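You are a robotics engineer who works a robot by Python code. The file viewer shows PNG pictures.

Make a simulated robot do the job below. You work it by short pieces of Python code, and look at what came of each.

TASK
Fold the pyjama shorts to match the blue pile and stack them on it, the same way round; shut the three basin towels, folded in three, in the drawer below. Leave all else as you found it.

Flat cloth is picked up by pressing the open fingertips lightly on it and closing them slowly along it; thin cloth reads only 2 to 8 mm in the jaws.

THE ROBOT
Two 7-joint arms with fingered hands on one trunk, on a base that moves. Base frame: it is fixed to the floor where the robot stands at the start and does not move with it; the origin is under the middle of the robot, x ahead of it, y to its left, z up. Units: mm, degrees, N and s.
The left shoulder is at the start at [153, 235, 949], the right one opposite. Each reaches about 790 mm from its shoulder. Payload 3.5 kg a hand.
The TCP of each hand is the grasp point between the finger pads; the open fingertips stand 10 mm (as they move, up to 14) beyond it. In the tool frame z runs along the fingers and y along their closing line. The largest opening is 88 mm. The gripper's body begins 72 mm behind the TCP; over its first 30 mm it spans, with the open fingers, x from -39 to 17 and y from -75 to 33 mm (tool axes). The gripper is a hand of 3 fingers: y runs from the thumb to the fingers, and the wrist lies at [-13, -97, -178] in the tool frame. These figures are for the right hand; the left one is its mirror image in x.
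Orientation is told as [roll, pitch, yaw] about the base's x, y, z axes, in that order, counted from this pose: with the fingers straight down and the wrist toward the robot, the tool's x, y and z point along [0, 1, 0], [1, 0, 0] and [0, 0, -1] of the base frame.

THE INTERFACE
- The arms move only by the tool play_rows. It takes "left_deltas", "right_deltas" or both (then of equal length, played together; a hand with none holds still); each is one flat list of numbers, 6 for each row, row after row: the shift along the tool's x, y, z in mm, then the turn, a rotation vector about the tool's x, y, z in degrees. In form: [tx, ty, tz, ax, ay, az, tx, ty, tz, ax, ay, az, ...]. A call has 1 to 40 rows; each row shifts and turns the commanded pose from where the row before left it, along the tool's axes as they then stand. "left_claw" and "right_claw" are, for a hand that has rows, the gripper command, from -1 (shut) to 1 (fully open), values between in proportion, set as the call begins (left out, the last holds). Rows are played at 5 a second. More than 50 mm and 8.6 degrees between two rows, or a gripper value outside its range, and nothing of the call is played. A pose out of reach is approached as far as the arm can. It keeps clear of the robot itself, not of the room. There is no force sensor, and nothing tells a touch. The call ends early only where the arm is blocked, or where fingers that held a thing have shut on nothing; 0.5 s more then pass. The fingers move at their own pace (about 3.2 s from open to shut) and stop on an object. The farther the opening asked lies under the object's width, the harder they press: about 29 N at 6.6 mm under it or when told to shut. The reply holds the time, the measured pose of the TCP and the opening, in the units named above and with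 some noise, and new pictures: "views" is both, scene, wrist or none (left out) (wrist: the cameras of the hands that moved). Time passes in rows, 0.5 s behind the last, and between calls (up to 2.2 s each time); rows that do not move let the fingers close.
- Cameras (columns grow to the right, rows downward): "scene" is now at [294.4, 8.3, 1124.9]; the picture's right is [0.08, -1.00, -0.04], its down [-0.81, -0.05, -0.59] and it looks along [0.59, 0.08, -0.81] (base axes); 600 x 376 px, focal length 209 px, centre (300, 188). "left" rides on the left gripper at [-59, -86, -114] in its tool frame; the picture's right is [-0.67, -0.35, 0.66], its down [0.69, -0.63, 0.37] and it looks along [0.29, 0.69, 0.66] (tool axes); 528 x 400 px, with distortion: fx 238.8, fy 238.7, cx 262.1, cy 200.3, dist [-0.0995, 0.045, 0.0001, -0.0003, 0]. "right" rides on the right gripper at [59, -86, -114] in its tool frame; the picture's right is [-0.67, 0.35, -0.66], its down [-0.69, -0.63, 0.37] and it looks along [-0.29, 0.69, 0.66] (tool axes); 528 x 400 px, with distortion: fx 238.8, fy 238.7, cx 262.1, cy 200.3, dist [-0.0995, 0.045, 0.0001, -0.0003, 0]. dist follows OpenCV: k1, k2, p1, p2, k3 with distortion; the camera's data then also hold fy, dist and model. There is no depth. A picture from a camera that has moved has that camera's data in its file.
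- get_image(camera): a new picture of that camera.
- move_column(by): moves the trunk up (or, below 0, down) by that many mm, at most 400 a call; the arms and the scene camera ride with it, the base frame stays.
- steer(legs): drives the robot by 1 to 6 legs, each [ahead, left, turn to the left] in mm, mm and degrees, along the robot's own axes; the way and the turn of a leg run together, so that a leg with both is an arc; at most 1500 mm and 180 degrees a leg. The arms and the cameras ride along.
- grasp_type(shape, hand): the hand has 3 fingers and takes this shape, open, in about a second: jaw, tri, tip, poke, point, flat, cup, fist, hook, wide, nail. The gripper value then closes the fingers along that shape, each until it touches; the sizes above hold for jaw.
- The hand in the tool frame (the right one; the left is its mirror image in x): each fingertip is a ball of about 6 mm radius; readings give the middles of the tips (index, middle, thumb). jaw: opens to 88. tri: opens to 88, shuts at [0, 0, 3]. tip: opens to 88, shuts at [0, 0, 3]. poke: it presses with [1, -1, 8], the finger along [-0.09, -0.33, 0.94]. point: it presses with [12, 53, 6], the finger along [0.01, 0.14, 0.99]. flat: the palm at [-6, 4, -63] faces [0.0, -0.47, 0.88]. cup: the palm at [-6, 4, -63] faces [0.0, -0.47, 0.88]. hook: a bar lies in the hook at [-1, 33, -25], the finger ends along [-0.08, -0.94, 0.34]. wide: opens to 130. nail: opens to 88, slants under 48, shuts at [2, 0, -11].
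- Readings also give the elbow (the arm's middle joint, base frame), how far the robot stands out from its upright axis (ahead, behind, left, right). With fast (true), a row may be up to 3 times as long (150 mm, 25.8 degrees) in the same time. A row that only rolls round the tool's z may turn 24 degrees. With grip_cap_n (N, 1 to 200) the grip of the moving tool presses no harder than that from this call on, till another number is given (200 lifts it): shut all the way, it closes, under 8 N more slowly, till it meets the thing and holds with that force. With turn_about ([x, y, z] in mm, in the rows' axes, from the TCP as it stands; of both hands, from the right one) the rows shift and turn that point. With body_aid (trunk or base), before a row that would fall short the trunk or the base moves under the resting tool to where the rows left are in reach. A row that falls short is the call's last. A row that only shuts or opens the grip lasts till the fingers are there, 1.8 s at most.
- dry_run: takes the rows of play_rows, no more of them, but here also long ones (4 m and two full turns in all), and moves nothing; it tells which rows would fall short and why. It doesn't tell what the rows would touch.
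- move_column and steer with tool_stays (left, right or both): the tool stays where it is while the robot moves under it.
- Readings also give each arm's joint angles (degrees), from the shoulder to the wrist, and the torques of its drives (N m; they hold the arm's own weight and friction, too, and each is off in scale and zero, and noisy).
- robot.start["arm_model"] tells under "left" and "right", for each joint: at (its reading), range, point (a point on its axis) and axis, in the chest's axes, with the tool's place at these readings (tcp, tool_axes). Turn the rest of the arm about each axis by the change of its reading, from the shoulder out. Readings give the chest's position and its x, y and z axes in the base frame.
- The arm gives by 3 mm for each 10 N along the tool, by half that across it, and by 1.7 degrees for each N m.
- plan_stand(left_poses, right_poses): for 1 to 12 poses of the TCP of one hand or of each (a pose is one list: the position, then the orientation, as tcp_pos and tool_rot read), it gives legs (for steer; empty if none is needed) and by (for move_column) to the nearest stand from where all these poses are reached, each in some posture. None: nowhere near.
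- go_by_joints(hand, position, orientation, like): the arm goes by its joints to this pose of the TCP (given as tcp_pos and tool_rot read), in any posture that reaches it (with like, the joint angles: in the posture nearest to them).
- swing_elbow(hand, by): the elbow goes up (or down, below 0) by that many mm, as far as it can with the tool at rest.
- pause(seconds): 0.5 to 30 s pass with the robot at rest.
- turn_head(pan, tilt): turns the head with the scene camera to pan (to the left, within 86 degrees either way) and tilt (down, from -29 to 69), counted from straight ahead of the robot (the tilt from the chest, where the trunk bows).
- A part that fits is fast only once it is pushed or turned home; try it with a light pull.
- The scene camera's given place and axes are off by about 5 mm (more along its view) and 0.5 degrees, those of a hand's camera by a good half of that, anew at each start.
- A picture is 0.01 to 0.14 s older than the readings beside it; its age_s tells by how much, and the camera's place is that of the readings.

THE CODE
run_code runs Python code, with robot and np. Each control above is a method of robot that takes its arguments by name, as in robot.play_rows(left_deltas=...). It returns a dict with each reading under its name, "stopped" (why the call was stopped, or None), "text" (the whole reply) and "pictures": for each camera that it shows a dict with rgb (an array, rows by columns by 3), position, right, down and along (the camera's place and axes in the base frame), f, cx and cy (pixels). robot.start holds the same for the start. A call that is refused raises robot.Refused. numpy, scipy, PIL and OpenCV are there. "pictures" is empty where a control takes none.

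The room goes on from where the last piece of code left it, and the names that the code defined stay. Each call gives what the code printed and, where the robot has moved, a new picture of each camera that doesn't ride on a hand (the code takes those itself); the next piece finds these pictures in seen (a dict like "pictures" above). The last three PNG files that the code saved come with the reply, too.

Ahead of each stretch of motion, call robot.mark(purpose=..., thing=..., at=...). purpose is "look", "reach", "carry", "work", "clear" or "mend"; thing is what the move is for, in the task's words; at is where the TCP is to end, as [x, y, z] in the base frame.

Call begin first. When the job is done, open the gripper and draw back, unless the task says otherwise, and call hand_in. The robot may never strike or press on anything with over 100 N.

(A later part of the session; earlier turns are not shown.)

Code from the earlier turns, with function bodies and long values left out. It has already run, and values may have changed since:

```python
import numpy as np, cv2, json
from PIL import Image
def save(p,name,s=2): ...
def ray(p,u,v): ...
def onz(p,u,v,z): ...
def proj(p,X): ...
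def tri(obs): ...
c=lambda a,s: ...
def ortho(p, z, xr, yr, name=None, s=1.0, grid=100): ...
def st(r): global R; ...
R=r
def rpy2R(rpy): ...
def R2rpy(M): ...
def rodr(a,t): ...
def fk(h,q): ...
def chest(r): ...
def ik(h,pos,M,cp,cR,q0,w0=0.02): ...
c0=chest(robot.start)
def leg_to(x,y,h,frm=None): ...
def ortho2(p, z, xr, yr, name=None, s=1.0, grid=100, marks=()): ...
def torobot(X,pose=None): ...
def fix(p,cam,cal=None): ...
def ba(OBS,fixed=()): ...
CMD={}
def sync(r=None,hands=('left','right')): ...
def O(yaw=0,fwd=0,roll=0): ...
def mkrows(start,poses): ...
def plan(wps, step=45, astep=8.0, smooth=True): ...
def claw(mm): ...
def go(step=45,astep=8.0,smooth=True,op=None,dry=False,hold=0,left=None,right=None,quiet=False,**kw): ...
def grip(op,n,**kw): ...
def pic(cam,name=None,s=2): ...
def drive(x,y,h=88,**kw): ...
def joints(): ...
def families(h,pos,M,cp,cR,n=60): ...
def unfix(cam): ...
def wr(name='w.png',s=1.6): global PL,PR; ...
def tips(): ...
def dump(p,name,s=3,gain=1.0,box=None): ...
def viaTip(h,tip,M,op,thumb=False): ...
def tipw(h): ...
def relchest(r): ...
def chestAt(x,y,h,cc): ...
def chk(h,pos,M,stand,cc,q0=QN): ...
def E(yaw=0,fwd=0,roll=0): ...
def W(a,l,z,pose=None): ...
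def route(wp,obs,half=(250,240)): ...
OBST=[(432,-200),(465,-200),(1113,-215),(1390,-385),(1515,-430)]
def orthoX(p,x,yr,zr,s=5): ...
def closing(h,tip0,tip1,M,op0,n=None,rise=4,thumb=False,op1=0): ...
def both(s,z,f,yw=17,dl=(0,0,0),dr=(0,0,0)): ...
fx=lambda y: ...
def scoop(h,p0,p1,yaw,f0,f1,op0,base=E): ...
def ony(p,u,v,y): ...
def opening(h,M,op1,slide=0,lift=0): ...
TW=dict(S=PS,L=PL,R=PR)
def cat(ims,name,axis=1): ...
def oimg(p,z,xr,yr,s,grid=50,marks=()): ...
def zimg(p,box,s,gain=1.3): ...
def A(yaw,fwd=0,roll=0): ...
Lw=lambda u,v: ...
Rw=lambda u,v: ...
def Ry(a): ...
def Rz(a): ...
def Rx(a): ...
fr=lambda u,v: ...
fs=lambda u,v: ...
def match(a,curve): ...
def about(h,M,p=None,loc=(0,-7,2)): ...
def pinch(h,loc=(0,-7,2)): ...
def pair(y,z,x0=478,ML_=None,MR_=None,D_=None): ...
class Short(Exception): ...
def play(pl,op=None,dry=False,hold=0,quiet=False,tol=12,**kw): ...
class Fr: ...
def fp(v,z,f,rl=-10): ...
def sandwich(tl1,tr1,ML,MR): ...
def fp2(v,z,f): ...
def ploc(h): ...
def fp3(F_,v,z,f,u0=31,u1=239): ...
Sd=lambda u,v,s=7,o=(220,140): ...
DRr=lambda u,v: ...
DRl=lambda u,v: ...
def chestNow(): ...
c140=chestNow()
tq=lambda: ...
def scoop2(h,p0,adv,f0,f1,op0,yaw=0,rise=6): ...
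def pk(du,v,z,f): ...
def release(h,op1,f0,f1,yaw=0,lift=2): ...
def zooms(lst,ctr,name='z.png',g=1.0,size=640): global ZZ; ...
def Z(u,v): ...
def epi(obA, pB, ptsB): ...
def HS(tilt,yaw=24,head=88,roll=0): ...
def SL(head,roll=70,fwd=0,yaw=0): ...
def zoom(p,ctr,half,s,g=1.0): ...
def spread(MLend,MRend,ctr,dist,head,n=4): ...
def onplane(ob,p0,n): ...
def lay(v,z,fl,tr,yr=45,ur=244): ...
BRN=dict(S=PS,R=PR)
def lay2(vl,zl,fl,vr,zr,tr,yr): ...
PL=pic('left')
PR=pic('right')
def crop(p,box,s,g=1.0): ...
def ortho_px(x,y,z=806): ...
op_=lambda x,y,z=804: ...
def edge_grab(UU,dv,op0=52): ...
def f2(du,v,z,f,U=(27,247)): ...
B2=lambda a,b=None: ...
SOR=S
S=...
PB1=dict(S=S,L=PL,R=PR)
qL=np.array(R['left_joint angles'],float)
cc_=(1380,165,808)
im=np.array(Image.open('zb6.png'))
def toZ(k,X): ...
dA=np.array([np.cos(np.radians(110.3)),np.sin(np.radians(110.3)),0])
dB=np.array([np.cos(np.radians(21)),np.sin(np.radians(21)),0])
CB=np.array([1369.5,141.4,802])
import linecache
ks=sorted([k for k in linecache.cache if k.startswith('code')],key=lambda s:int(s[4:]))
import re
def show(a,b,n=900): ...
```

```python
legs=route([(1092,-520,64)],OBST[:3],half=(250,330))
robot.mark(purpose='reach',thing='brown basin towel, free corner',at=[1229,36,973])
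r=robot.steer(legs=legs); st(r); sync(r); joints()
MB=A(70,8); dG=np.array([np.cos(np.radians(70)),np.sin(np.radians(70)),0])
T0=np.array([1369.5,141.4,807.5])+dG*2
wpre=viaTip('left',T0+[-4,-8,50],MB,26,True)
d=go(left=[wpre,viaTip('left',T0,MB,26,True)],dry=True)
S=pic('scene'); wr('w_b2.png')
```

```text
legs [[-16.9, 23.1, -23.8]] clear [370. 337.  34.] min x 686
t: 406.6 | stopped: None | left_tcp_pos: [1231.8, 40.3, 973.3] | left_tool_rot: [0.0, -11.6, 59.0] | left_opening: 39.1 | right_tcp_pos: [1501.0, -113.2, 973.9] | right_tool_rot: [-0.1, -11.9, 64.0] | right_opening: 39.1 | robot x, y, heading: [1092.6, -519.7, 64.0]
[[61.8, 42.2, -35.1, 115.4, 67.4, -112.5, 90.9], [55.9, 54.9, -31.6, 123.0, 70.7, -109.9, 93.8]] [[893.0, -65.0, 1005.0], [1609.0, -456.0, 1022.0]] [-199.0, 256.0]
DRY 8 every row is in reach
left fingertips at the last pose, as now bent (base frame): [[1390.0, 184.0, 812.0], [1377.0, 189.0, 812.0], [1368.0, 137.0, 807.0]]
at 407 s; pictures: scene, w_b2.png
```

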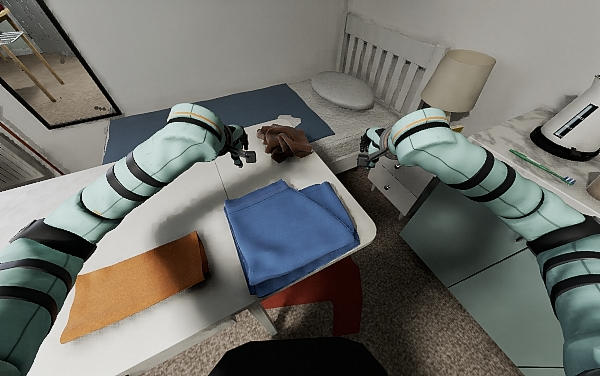

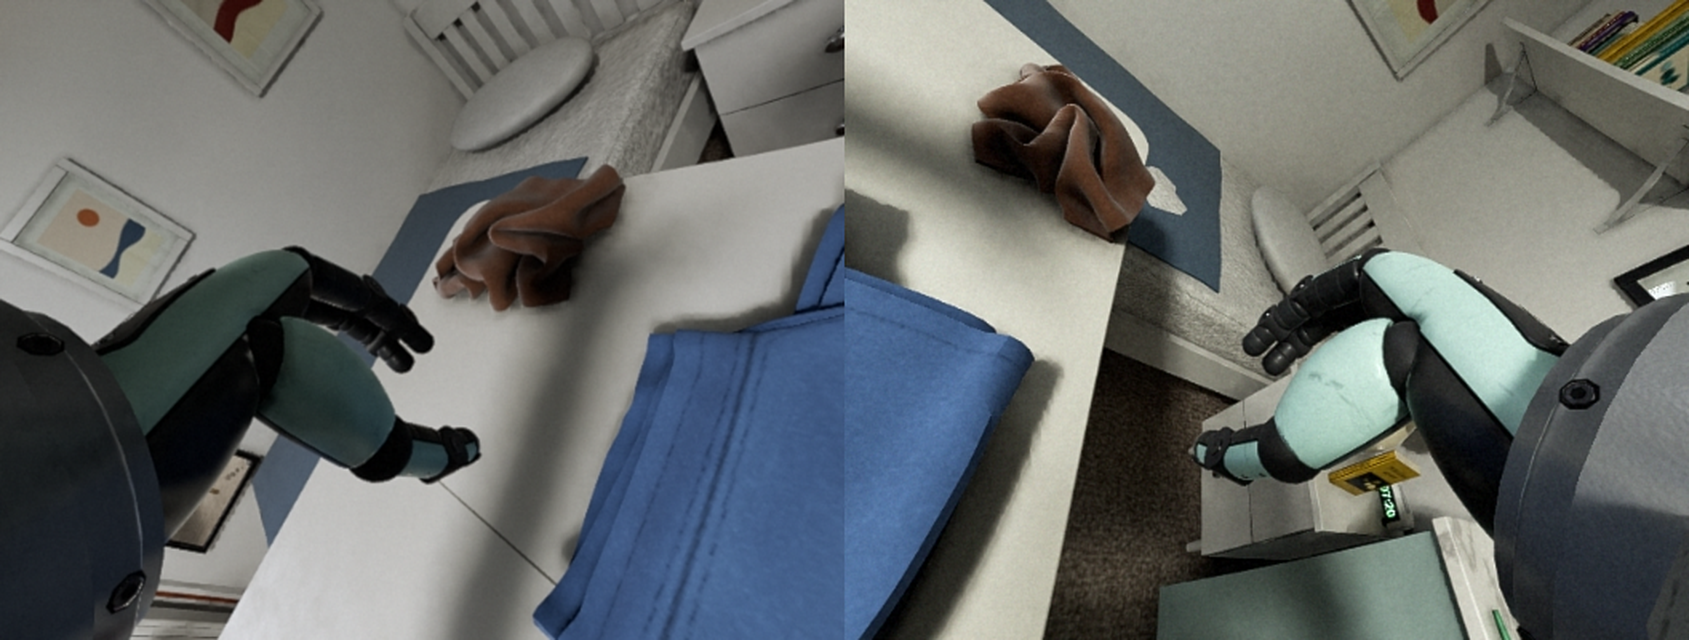

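```python
PB2=dict(S=S,L=PL,R=PR)
robot.mark(purpose='reach',thing='brown basin towel, free corner',at=[float(x) for x in wpre[0]])
r=go(left=[(np.array([1325,110,925.]),A(66,10)),wpre],step=[36,20],op={'left':24}); joints(); print(tipw('left'))
PL=pic('left'); PR=pic('right')
zooms([(PB2['L'],32),(PR,32),(PL,70)],(1378,160,805),'zb7.png',g=0.6)
for k in range(3): print(toZ(k,CB))
```

```text
t: 408.6 | stopped: None | left_tcp_pos: [1373.3, 152.7, 862.0] | left_tool_rot: [0.2, -8.1, 69.9] | left_opening: 24.6 | right_tcp_pos: [1501.5, -113.9, 974.1] | right_tool_rot: [-0.1, -12.0, 64.1] | right_opening: 39.1 | robot x, y, heading: [1092.6, -519.7, 64.1]
[[79.1, 13.9, -46.8, 46.5, 42.1, -74.3, 75.0], [55.9, 54.9, -31.6, 123.1, 70.7, -110.0, 94.0]] [[1064.0, -96.0, 1030.0], [1609.0, -456.0, 1022.0]] [-199.0, 256.0]
[[1383.5  167.7  862.2]
 [1371.   173.3  861. ]
 [1366.8  135.7  857.3]]
(411, 393)
(842, 364)
(1655, 424)
at 409 s; pictures: scene, zb7.png
```

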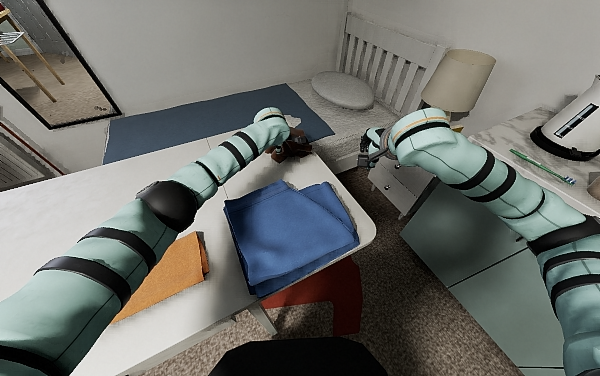

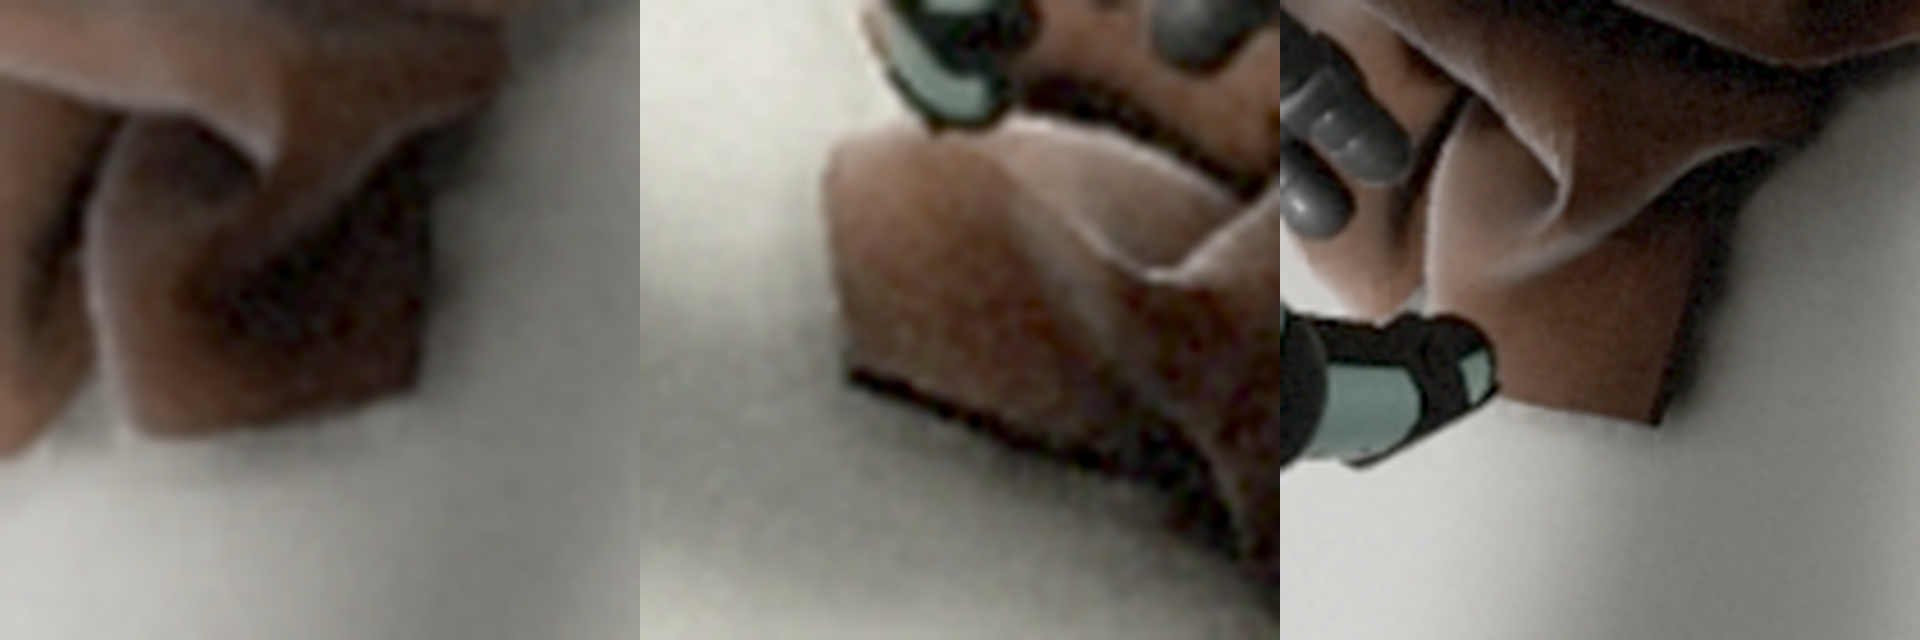

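```python
print(tri([Z(414,390),Z(846,378),Z(1658,424)]))
print('peak',tri([Z(270,165),Z(1165,277),Z(1565,195)]))
for q in ((1530,255),(1490,280),(1600,222)):
    print(q,epi(Z(*q),PR,[Z(960,150),Z(1020,215),Z(1075,300),Z(1150,380),Z(1220,470)]))
```

```text
(array([1370.2,  141.5,  800.8]), [0.6, 0.7, 0.6])
peak (array([1394.7,  164.8,  825.7]), [0.3, 1.6, 1.3])
(1530, 255) (array([1380.4,  176.8,  811.5]), 0.0)
(1490, 280) (array([1372.3,  178.9,  814.7]), 0.1)
(1600, 222) (array([1392.7,  168.2,  810.1]), 0.0)
at 409 s; pictures: none, as the robot has not moved
```

```python
MB=A(83,11); dG=np.array([np.cos(np.radians(83)),np.sin(np.radians(83)),0])
T0=np.array([1370.0,143.0,807.0])
w=[viaTip('left',T0+[0,-1,14],MB,24,True),viaTip('left',T0,MB,24,True)]
d=go(left=w,step=[14,6],dry=True)
if 'every row' in d['text']:
    robot.mark(purpose='reach',thing='brown basin towel, free corner',at=[float(x) for x in w[-1][0]])
    r=go(left=w,step=[14,6],astep=5,hold=1); joints(); print(tipw('left'))
    PL=pic('left'); PR=pic('right')
    zooms([(PR,32),(PL,70)],(1378,160,805),'zb8.png',g=0.6,size=800)
```

```text
DRY 5 every row is in reach
left fingertips at the last pose, as now bent (base frame): [[1379.0, 178.0, 813.0], [1365.0, 180.0, 813.0], [1370.0, 143.0, 807.0]]
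t: 410.5 | stopped: None | left_tcp_pos: [1373.7, 160.9, 815.2] | left_tool_rot: [0.3, -10.9, 82.8] | left_opening: 24.2 | right_tcp_pos: [1501.4, -114.3, 974.1] | right_tool_rot: [-0.1, -12.0, 64.0] | right_opening: 39.1 | robot x, y, heading: [1092.6, -519.7, 64.1]
[[83.4, 2.3, -50.5, 21.6, 31.0, -65.0, 87.1], [56.0, 54.8, -31.7, 122.9, 70.7, -109.9, 93.9]] [[1118.0, -134.0, 1037.0], [1609.0, -455.0, 1022.0]] [-199.0, 256.0]
[[1380.2  177.7  816.2]
 [1366.9  180.5  815.2]
 [1371.2  143.1  809.6]]
at 410 s; pictures: scene, zb8.png
```

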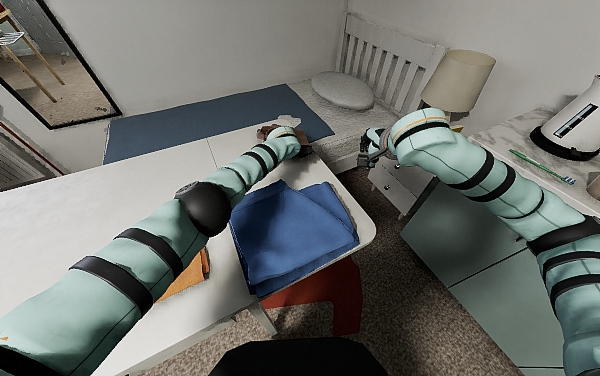

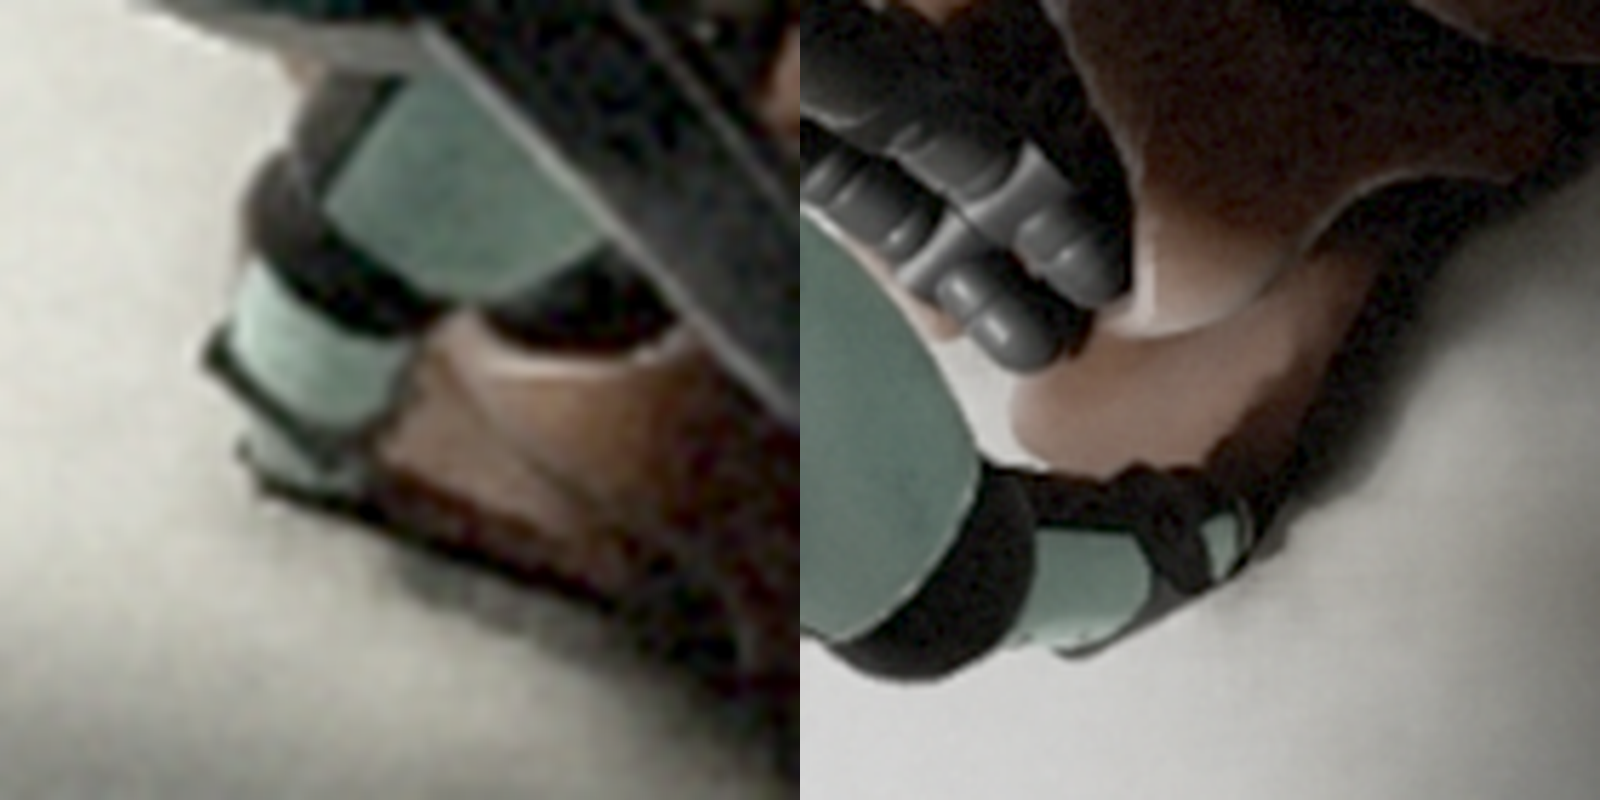

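```python
T0=np.array([1370.0,143.0,808.3]); pl=[]
for k,(op,adv,yaw,f) in enumerate(((18,0.5,84,9),(12,2,85,8),(6,4,86,8),(1,5,86,8),(0,5,86,8),(0,5,86,8))):
    pl.append(viaTip('left',T0+dG*adv,A(yaw,f),op,True))
d=play({'left':pl},dry=True)
if 'every row' in d['text']:
    r=play({'left':pl},op={'left':0},hold=1); tips(); print(tipw('left'))
    PLa=pic('left')
    robot.mark(purpose='carry',thing='brown basin towel, by its corner',at=[1300,60,1280])
    p0,M0=CMD['left']
    r=go(left=[(p0+[-6,-8,40],M0)],step=13); tips()
    PL=pic('left'); PR=pic('right')
    zooms([(PLa,70),(PL,80),(PR,40)],(1372,152,828),'zb9.png',g=0.6)
```

```text
DRY 6 every row is in reach
left fingertips at the last pose, as now bent (base frame): [[1377.0, 172.0, 811.0], [1363.0, 173.0, 811.0], [1370.0, 136.0, 807.0]]
t: 412.3 | stopped: None | left_tcp_pos: [1371.8, 155.9, 815.1] | left_tool_rot: [-0.1, -8.5, 85.2] | left_opening: 0.0 | right_tcp_pos: [1501.4, -114.3, 974.3] | right_tool_rot: [-0.1, -12.0, 64.0] | right_opening: 39.1 | robot x, y, heading: [1092.5, -519.7, 64.1]
tips [[-6.2, 5.2, 4.3], [9.0, -0.6, 3.2], [-0.3, -8.4, 3.8]] [[4.0, 25.1, 3.3], [-9.3, 25.3, 2.9], [-0.1, -27.5, 3.4]]
[[1378.5  161.1  811.6]
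 [1362.8  156.5  811.8]
 [1371.5  148.2  810.1]]
t: 413.5 | stopped: None | left_tcp_pos: [1363.5, 146.3, 852.8] | left_tool_rot: [0.0, -8.3, 85.1] | left_opening: 0.0 | right_tcp_pos: [1501.4, -113.8, 974.1] | right_tool_rot: [-0.1, -11.9, 64.1] | right_opening: 39.1 | robot x, y, heading: [1092.6, -519.7, 64.1]
tips [[-6.2, 5.2, 4.3], [9.0, -0.6, 3.2], [-0.3, -8.4, 3.8]] [[4.0, 25.1, 3.3], [-9.3, 25.3, 2.9], [-0.1, -27.5, 3.4]]
at 414 s; pictures: scene, zb9.png
```

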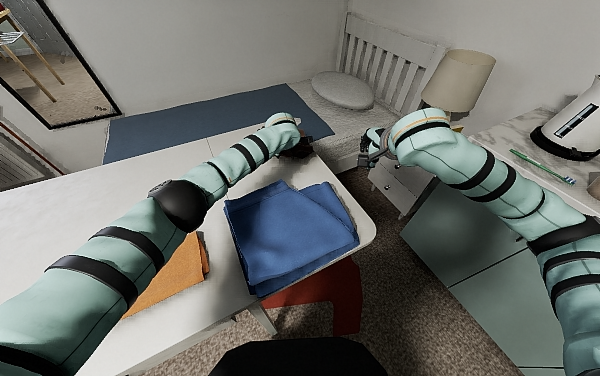

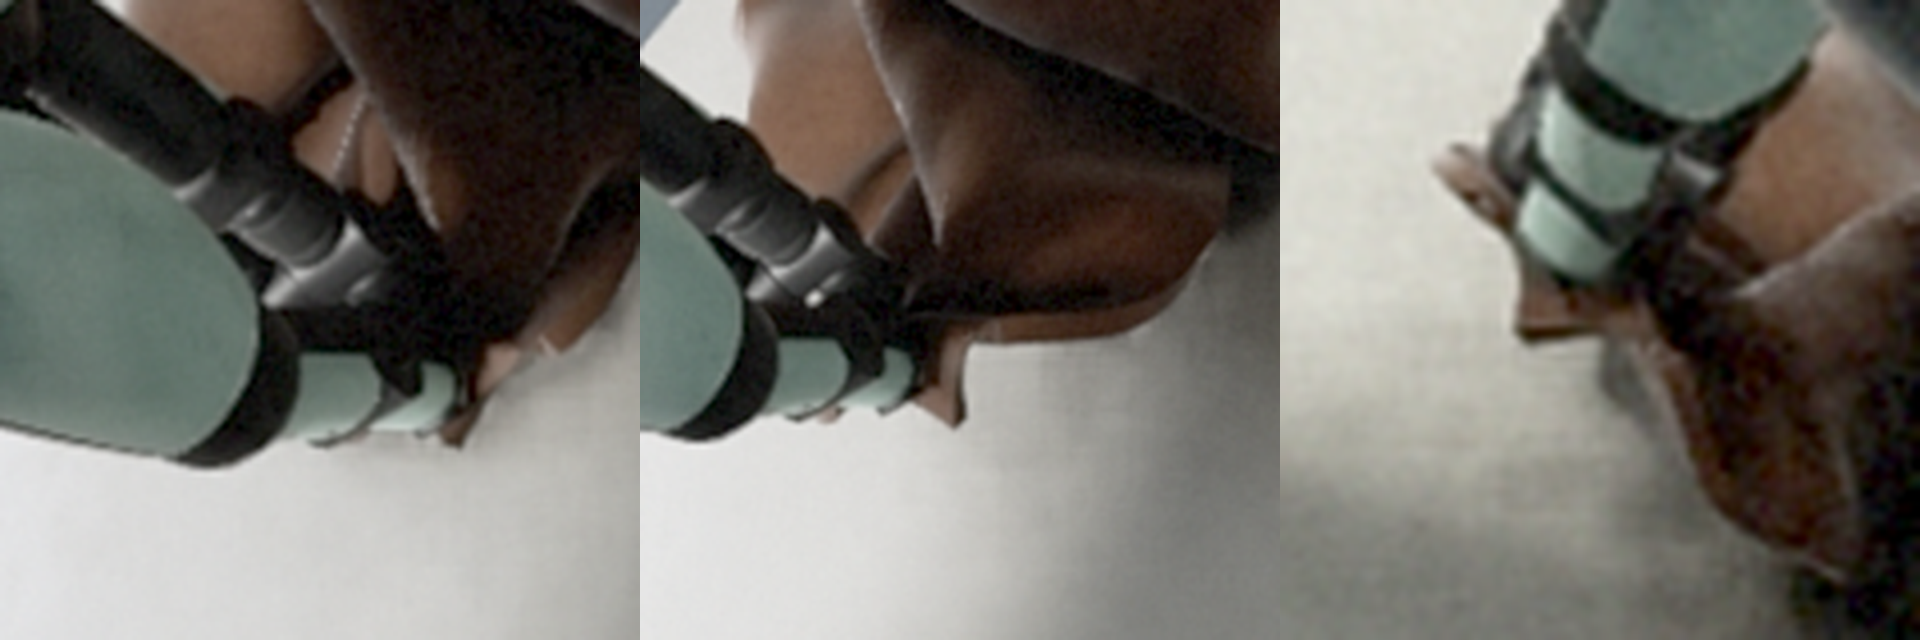

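```python
w=[(np.array([1335,155,940.]),A(84,13)),(np.array([1268,170,1060.]),A(80,24)),(np.array([1195,160,1190.]),A(76,36)),(W(600,240,1310),A(68,46))]
q=np.array(R['left_joint angles'])
for a_ in w: q=chk('left',*a_,R['robot x, y, heading'],c140,q)
d=go(left=w,step=[24,30,34,34],dry=True)
if 'every row' in d['text']:
    robot.mark(purpose='carry',thing='brown basin towel, by its corner',at=[float(x) for x in w[-1][0]])
    r=go(left=w,step=[24,30,34,34],hold=1); joints(); tips()
    S=pic('scene','s_b3.png',2.5); wr('w_b3.png')
```

```text
left [1335.  155.  940.] err 0 [ 81.  20. -45.  60.  45. -98.  96.] elb [1044.  -81. 1046.] wr [1308.   23. 1091.]
left [1268.  170. 1060.] err 0 [  80.   35.  -39.   83.   49. -106.   93.] elb [ 973.  -52. 1068.] wr [1228.   14. 1183.]
left [1195.  160. 1190.] err 0 [  81.   48.  -29.   99.   55. -109.   86.] elb [ 908.  -42. 1107.] wr [1138.  -14. 1277.]
left [1139.  125. 1310.] err 0 [  85.   59.  -18.  106.   65. -105.   75.] elb [ 862.  -47. 1150.] wr [1054.  -51. 1364.]
DRY 17 every row is in reach
left fingertips at the last pose, as now bent (base frame): [[1145.0, 130.0, 1312.0], [1129.0, 132.0, 1309.0], [1137.0, 124.0, 1303.0]]
t: 417.6 | stopped: None | left_tcp_pos: [1136.6, 127.0, 1311.6] | left_tool_rot: [0.2, -46.2, 66.7] | left_opening: 0.0 | right_tcp_pos: [1500.8, -113.1, 973.9] | right_tool_rot: [-0.1, -11.9, 64.1] | right_opening: 39.1 | robot x, y, heading: [1092.6, -519.7, 64.1]
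[[85.5, 60.2, -18.4, 106.9, 66.5, -103.5, 75.0], [56.1, 54.9, -31.6, 123.0, 70.9, -110.1, 94.0]] [[853.0, -47.0, 1155.0], [1609.0, -455.0, 1021.0]] [-199.0, 256.0]
tips [[-6.0, 5.9, 4.6], [9.0, -0.6, 3.2], [-0.6, -7.0, 3.8]] [[4.0, 25.1, 3.3], [-9.3, 25.3, 2.9], [-0.1, -27.5, 3.4]]
at 418 s; pictures: scene, s_b3.png, w_b3.png
```

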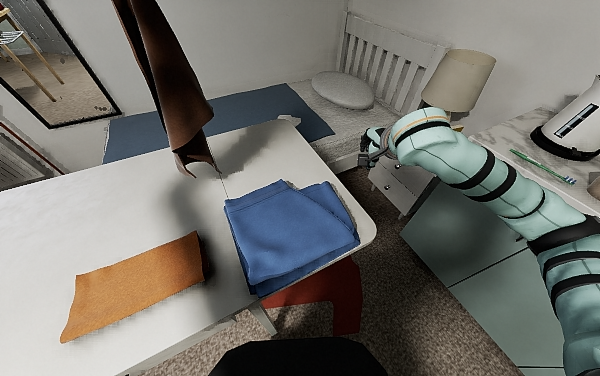

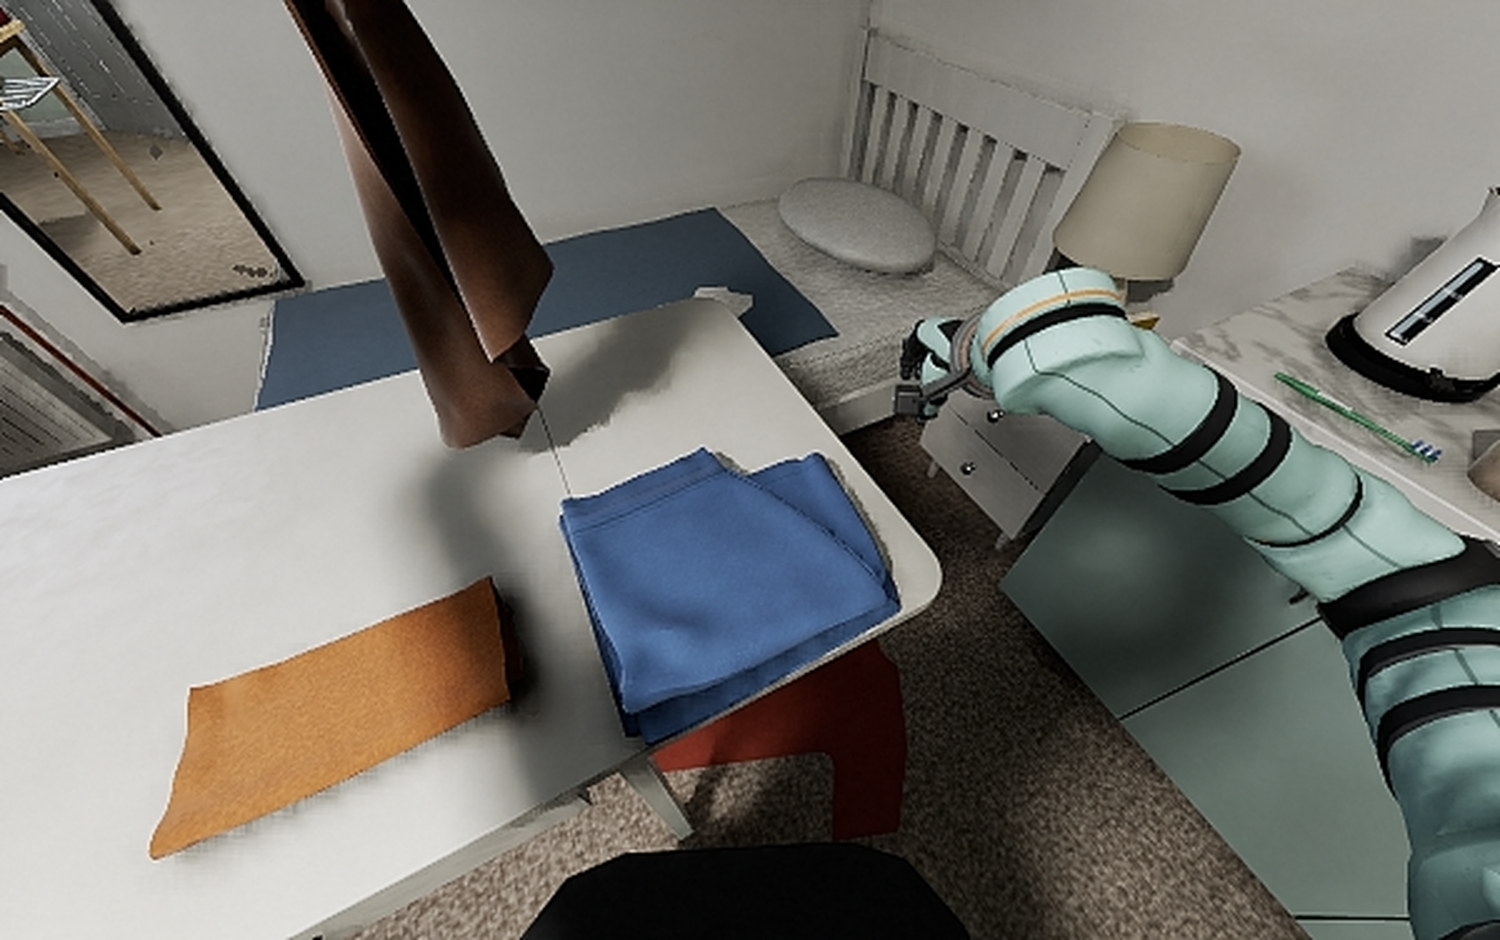

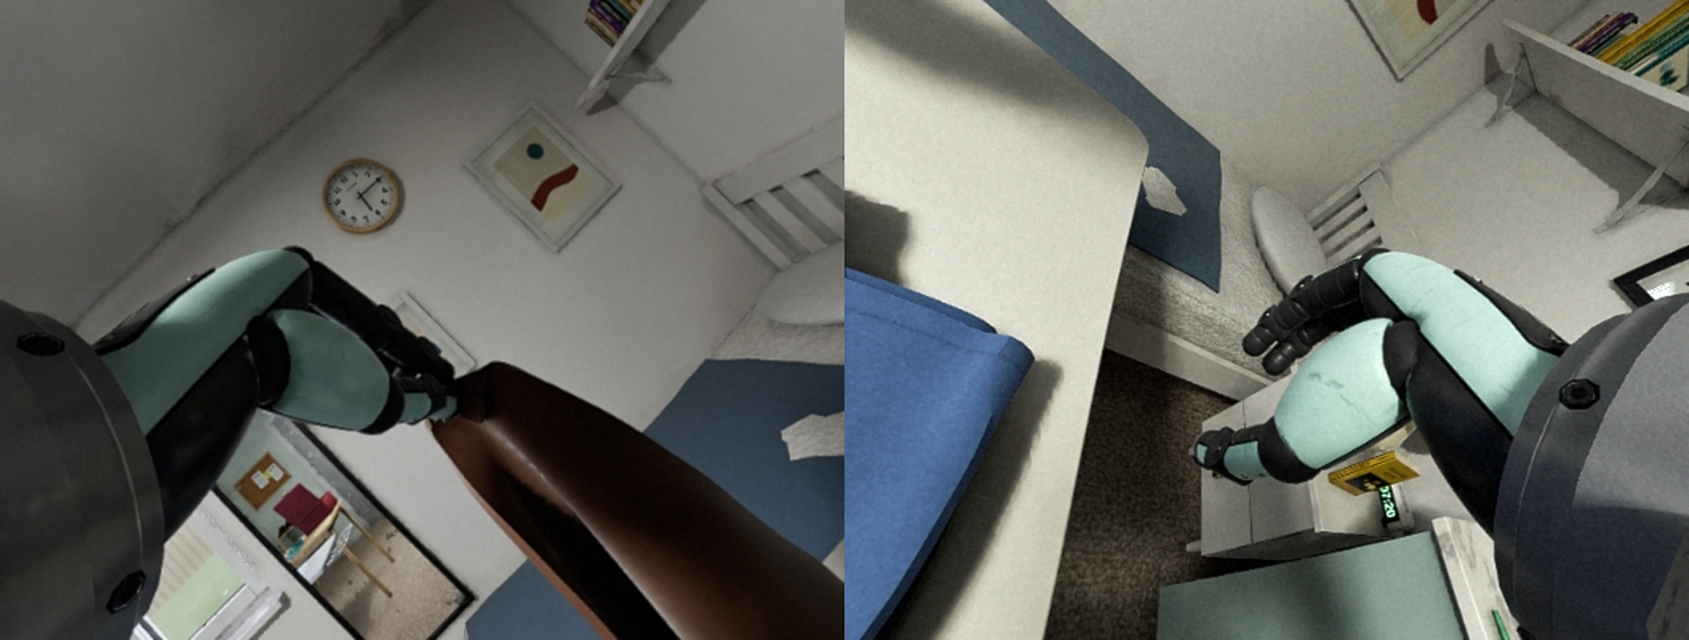

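```python
def nearline(p,u,v,xy):
    o,d=ray(p,u,v); t=((np.array(xy)-o[:2])@d[:2])/(d[:2]@d[:2]); return (o+d*t).round()
for q_ in ((492,360),(552,265),(450,447),(520,437),(547,372),(510,368),(385,265),(350,150)):
    print(q_,nearline(S,c(q_[0],2.5),c(q_[1],2.5),(1140,127)))
acc=np.mean([pic('scene')['rgb'].astype(float) for _ in range(6)],0); PA=dict(S); PA['rgb']=acc.astype(np.uint8)
dump(PA,'d_b1.png',6,1.7,(100,0,240,190)); PB3=dict(S=PA,L=PL,R=PR)
```

```text
(492, 360) [1144.  127.  980.]
(552, 265) [1228.  116. 1067.]
(450, 447) [1069.  113.  901.]
(520, 437) [1137.  127.  870.]
(547, 372) [1191.  125.  948.]
(510, 368) [1157.  127.  964.]
(385, 265) [1101.  122. 1097.]
(350, 150) [1117.  125. 1178.]
at 421 s; pictures: d_b1.png
```

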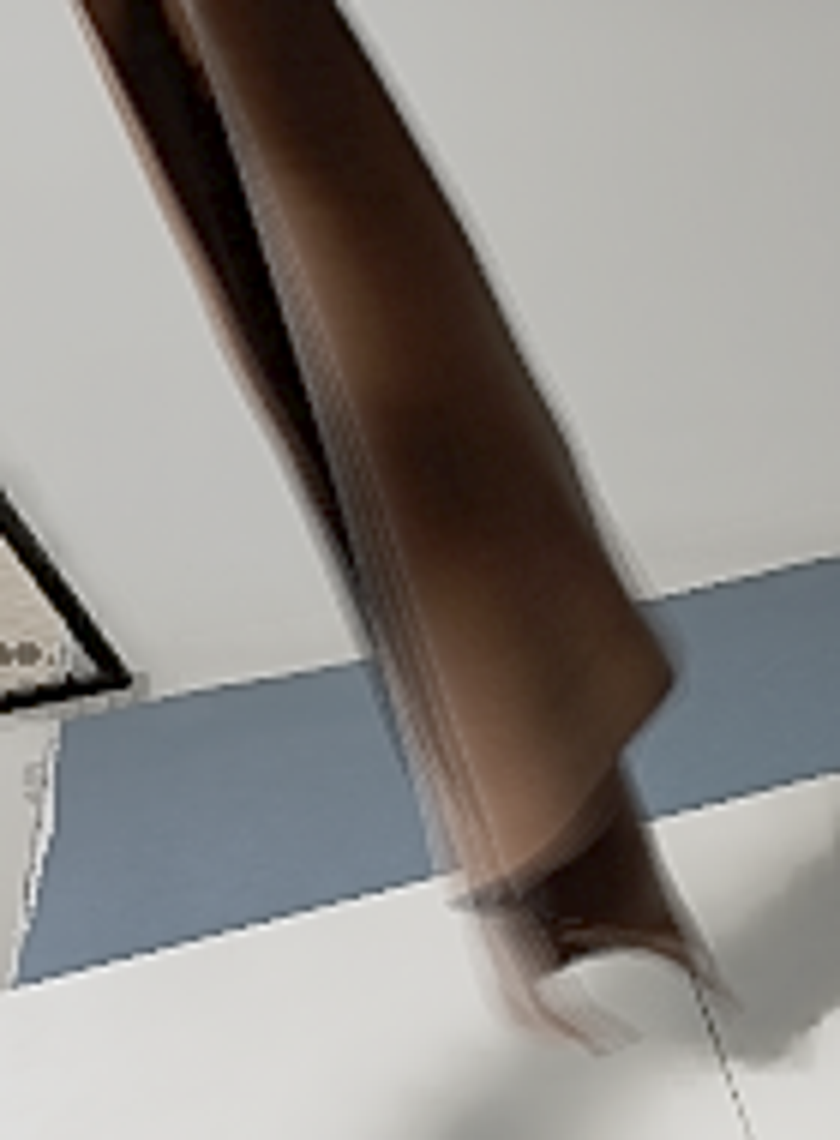

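```python
legs=route([(596,-700,88)],OBST[:3],half=(250,330))
legs2=route([(900,-600,76),(596,-700,88)],OBST[:3],half=(250,330))
for lg in (legs,):
    x,y,h=R['robot x, y, heading']
    for k in range(50):
        hh=np.radians(h+lg[0][2]*(k+.5)/50); x+=(np.cos(hh)*lg[0][0]-np.sin(hh)*lg[0][1])/50; y+=(np.sin(hh)*lg[0][0]+np.cos(hh)*lg[0][1])/50
        if k%7==0: print(round(x),round(y),round(np.degrees(hh)),W(600,243,0,(x,y,np.degrees(hh))).round(), torobot([1113,-215,0],[x,y,np.degrees(hh)]).round())
```

```text
legs [[-296.8, 441.7, 23.9]] clear [118. 103.  39.] min x 256
legs [[-141.5, 153.9, 11.9], [-141.6, 287.6, 12.0]] clear [145. 132.  36.] min x 257
1082 -521 64 [1123.  125.    0.] [289. 105.   0.]
1009 -534 68 [1012.  113.    0.] [335.  25.   0.]
936 -552 71 [902.  95.   0.] [376. -58.   0.]
865 -573 74 [793.  70.   0.] [ 412. -142.    0.]
795 -599 78 [685.  39.   0.] [ 443. -229.    0.]
727 -629 81 [580.   2.   0.] [ 469. -317.    0.]
660 -662 84 [477. -42.   0.] [ 489. -407.    0.]
596 -700 88 [377. -91.   0.] [ 505. -498.    0.]
at 421 s; pictures: none, as the robot has not moved
```

```python
robot.mark(purpose='carry',thing='brown basin towel to the free strip of the table',at=[377,-91,1311])
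r=robot.steer(legs=legs); st(r); sync(r); joints()
S=pic('scene','s_b4.png',2.5); wr('w_b4.png')
```

```text
t: 425.0 | stopped: None | left_tcp_pos: [378.8, -86.9, 1312.0] | left_tool_rot: [0.2, -46.2, 90.6] | left_opening: 0.0 | right_tcp_pos: [809.4, -158.6, 974.8] | right_tool_rot: [-0.2, -12.0, 87.9] | right_opening: 39.1 | robot x, y, heading: [597.5, -690.6, 88.0]
[[85.4, 60.3, -18.3, 107.0, 66.5, -103.6, 75.1], [56.1, 55.0, -31.6, 123.1, 70.9, -110.1, 94.0]] [[190.0, -359.0, 1155.0], [1048.0, -426.0, 1021.0]] [-198.0, 256.0]
at 426 s; pictures: scene, s_b4.png, w_b4.png
```

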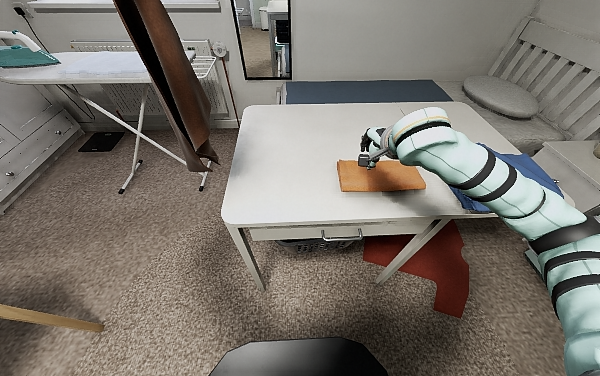

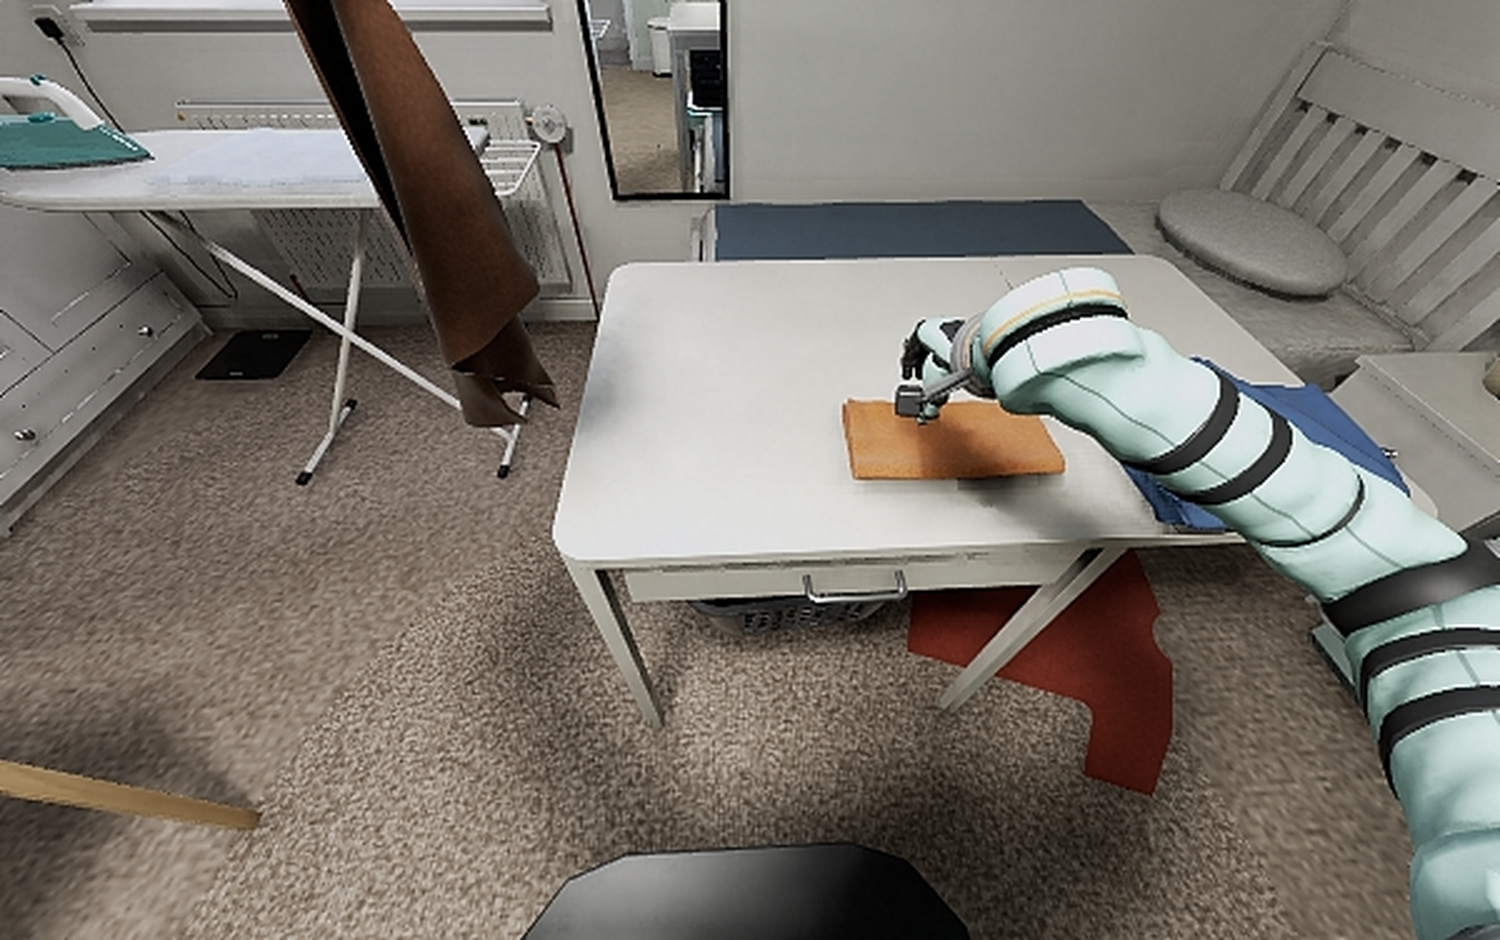

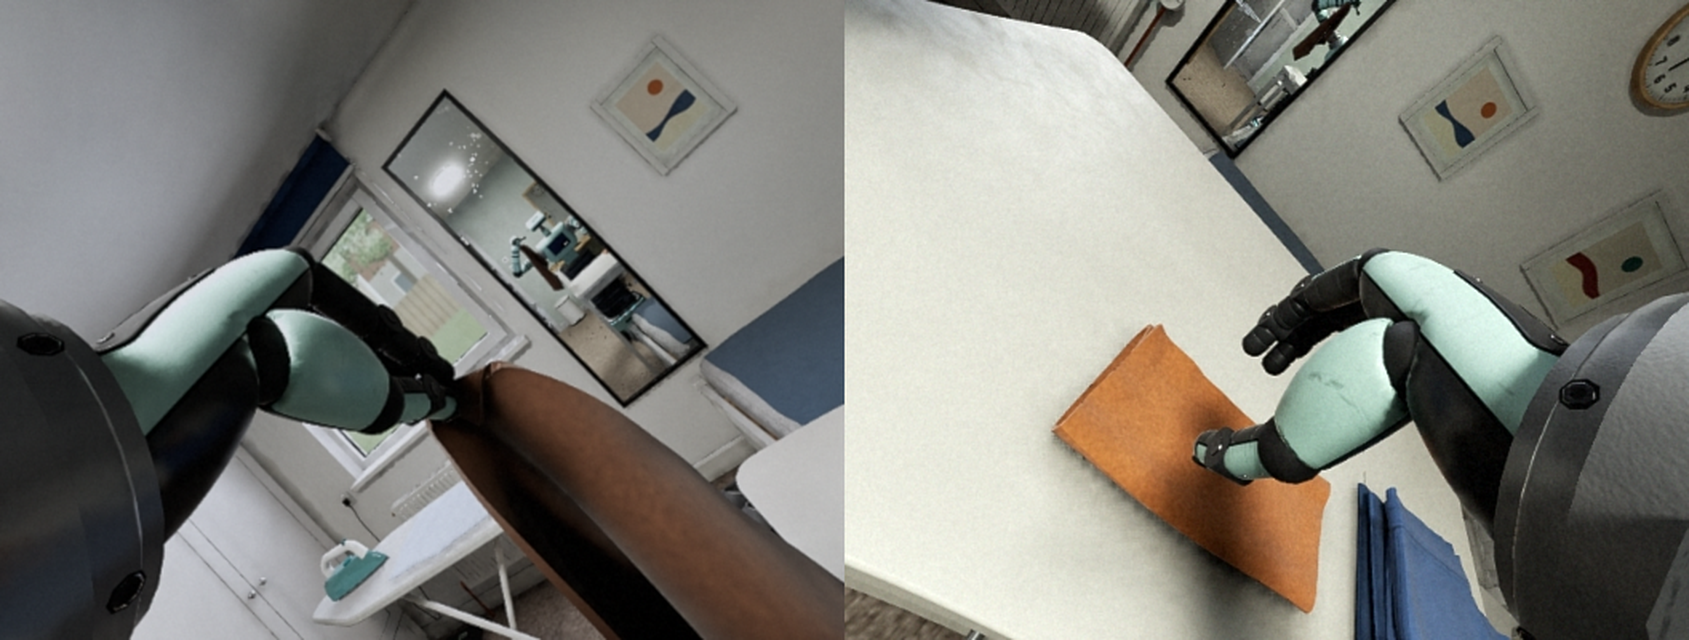

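```python
stand=R['robot x, y, heading']
qL=np.array(R['left_joint angles'],float); qR=np.array(R['right_joint angles'],float)
for (a_,l_) in ((560,150),(520,80),(500,200)):
    for f in (15,35):
        print('--',a_,l_,f); q=qL
        for hd in (120,150,175,200):
            q=chk('left',W(a_,l_,1290),A(hd,f),stand,c140,q)
```

```text
-- 560 150 15
left [ 467. -126. 1290.] err 0 [ 130.   52.  -72.   81.  122. -141.  133.] elb [ 291. -370. 1319.] wr [ 526. -253. 1437.]
left [ 467. -126. 1290.] err 0 [ 145.   37. -104.   60.  148. -150.  157.] elb [ 377. -393. 1361.] wr [ 582. -207. 1437.]
left [ 467. -126. 1290.] err 33 [ 148.   26. -123.   46.  162. -152.  166.] elb [ 429. -395. 1355.] wr [ 595. -171. 1426.]
left [ 467. -126. 1290.] err 94 [ 134.   10. -126.    4.  162. -162.  165.] elb [ 494. -359. 1272.] wr [ 589. -133. 1421.]
-- 560 150 35
left [ 467. -126. 1290.] err 0 [ 127.   53.  -72.   97.  107. -146.  142.] elb [ 280. -364. 1305.] wr [ 547. -289. 1380.]
left [ 467. -126. 1290.] err 0 [ 147.   35. -110.   72.  139. -153.  165.] elb [ 388. -399. 1366.] wr [ 618. -227. 1380.]
left [ 467. -126. 1290.] err 20 [ 149.   16. -140.   45.  162. -153.  162.] elb [ 477. -401. 1342.] wr [ 639. -166. 1375.]
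left [ 467. -126. 1290.] err 91 [ 134.    7. -145.   11.  162. -162.  156.] elb [ 502. -357. 1260.] wr [ 627. -124. 1372.]
-- 520 80 15
left [ 536. -168. 1290.] err 0 [ 142.   45.  -84.   82.  133. -138.  141.] elb [ 336. -393. 1358.] wr [ 594. -295. 1437.]
left [ 536. -168. 1290.] err 0 [ 154.   28. -113.   59.  161. -148.  161.] elb [ 430. -425. 1381.] wr [ 650. -249. 1437.]
left [ 536. -168. 1290.] err 61 [ 156.   25. -123.   59.  162. -143.  170.] elb [ 442. -430. 1382.] wr [ 649. -233. 1417.]
left [ 536. -168. 1290.] err 129 [ 158.   23. -135.   61.  162. -133.  170.] elb [ 449. -439. 1386.] wr [ 633. -219. 1406.]
-- 520 80 35
left [ 536. -168. 1290.] err 0 [ 144.   45.  -89.   96.  120. -140.  152.] elb [ 336. -399. 1364.] wr [ 615. -332. 1380.]
left [ 536. -168. 1290.] err 0 [ 157.   23. -119.   69.  152. -149.  166.] elb [ 452. -437. 1384.] wr [ 686. -270. 1380.]
left [ 536. -168. 1290.] err 50 [ 158.   12. -139.   57.  162. -145.  164.] elb [ 501. -443. 1366.] wr [ 693. -229. 1367.]
left [ 536. -168. 1290.] err 126 [ 155.   11. -144.   54.  162. -147.  168.] elb [ 502. -429. 1354.] wr [ 678. -202. 1354.]
-- 500 200 15
left [ 415. -184. 1290.] err 0 [ 137.   66.  -79.   99.  132. -140.  137.] elb [ 227. -418. 1335.] wr [ 474. -311. 1437.]
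left [ 415. -184. 1290.] err 0 [ 155.   51. -111.   84.  153. -147.  161.] elb [ 308. -442. 1392.] wr [ 530. -265. 1437.]
left [ 415. -184. 1290.] err 29 [ 165.   37. -139.   75.  162. -134.  161.] elb [ 380. -466. 1415.] wr [ 544. -230. 1424.]
left [ 415. -184. 1290.] err 93 [ 164.   35. -145.   75.  162. -131.  170.] elb [ 385. -464. 1413.] wr [ 530. -215. 1410.]
-- 500 200 35
left [ 415. -184. 1290.] err 0 [ 136.   67.  -80.  114.  117. -144.  147.] elb [ 221. -417. 1328.] wr [ 495. -347. 1380.]
left [ 415. -184. 1290.] err 0 [ 159.   47. -118.   94.  144. -149.  170.] elb [ 331. -449. 1402.] wr [ 566. -286. 1380.]
left [ 415. -184. 1290.] err 13 [ 164.   26. -145.   75.  162. -142.  166.] elb [ 432. -461. 1405.] wr [ 589. -222. 1377.]
left [ 415. -184. 1290.] err 92 [ 159.   28. -145.   70.  162. -147.  170.] elb [ 422. -439. 1394.] wr [ 570. -193. 1376.]
at 426 s; pictures: none, as the robot has not moved
```

```python
for (a_,l_) in ((520,80),(480,20)):
    for t in (15,40):
        print('--',a_,l_,t); q=qR
        for yw in (70,45,25,5,-15):
            q=chk('right',W(a_,l_,1045),HS(t,0,88+yw),stand,c140,q)
```

```text
-- 520 80 15
right [ 536. -168. 1045.] err 0 [ 48.  11. -32. 118.  25. -78. 132.] elb [ 857. -424.  894.] wr [ 662. -323. 1079.]
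right [ 536. -168. 1045.] err 0 [ 46.  -5. -38. 114.  -3. -99. 147.] elb [ 771. -452.  880.] wr [ 584. -362. 1079.]
right [ 536. -168. 1045.] err 0 [  47.  -17.  -39.  101.  -20. -112.  161.] elb [ 711. -467.  895.] wr [ 515. -367. 1079.]
right [ 536. -168. 1045.] err 31 [  50.  -21.  -38.   92.  -27. -122.  170.] elb [ 692. -465.  909.] wr [ 484. -356. 1074.]
right [ 536. -168. 1045.] err 84 [  51.  -21.  -37.   89.  -32. -127.  170.] elb [ 691. -461.  912.] wr [ 480. -344. 1067.]
-- 520 80 40
right [ 536. -168. 1045.] err 0 [  65.   14.  -35.  113.   52. -112.  139.] elb [ 848. -364.  966.] wr [ 633. -312. 1150.]
right [ 536. -168. 1045.] err 0 [  62.   -6.  -33.  107.   35. -139.  158.] elb [ 753. -395.  941.] wr [ 563. -340. 1150.]
right [ 536. -168. 1045.] err 0 [  63.  -19.  -30.   95.   19. -150.  170.] elb [ 690. -423.  949.] wr [ 503. -339. 1150.]
right [ 536. -168. 1045.] err 46 [  61.  -21.  -29.   90.    4. -146.  170.] elb [ 683. -432.  944.] wr [ 491. -327. 1130.]
right [ 536. -168. 1045.] err 101 [  60.  -21.  -29.   87.   -6. -144.  170.] elb [ 685. -435.  940.] wr [ 491. -315. 1115.]
-- 480 20 15
right [ 594. -210. 1045.] err 0 [ 39.  17. -28. 132.  32. -83. 130.] elb [ 896. -460.  872.] wr [ 720. -366. 1079.]
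right [ 594. -210. 1045.] err 0 [  37.   -1.  -37.  130.    1. -104.  143.] elb [ 805. -482.  854.] wr [ 643. -404. 1079.]
right [ 594. -210. 1045.] err 0 [  38.  -12.  -42.  119.  -19. -117.  156.] elb [ 745. -492.  864.] wr [ 574. -409. 1079.]
right [ 594. -210. 1045.] err 5 [  42.  -21.  -41.  104.  -30. -129.  170.] elb [ 698. -495.  885.] wr [ 512. -391. 1077.]
right [ 594. -210. 1045.] err 56 [  43.  -21.  -39.  100.  -38. -132.  170.] elb [ 698. -491.  887.] wr [ 506. -375. 1066.]
-- 480 20 40
right [ 594. -210. 1045.] err 0 [  59.   22.  -32.  128.   62. -121.  145.] elb [ 899. -380.  952.] wr [ 692. -354. 1150.]
right [ 594. -210. 1045.] err 0 [  53.   -4.  -31.  124.   42. -153.  159.] elb [ 771. -420.  907.] wr [ 622. -382. 1150.]
right [ 594. -210. 1045.] err 0 [  53.  -17.  -32.  113.   23. -162.  169.] elb [ 709. -447.  912.] wr [ 562. -381. 1150.]
right [ 594. -210. 1045.] err 30 [  51.  -21.  -33.  105.    2. -156.  170.] elb [ 693. -460.  912.] wr [ 530. -367. 1130.]
right [ 594. -210. 1045.] err 79 [  50.  -21.  -32.  101.  -11. -152.  170.] elb [ 694. -464.  908.] wr [ 523. -352. 1110.]
at 426 s; pictures: none, as the robot has not moved
```

```python
S=pic('scene'); PL=pic('left'); dump(S,'d_b2.png',6,1.9,(100,0,240,190)); dump(PL,'d_b3.png',4,2.0,(220,190,528,400))
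```

```text
at 428 s; pictures: d_b2.png, d_b3.png
```

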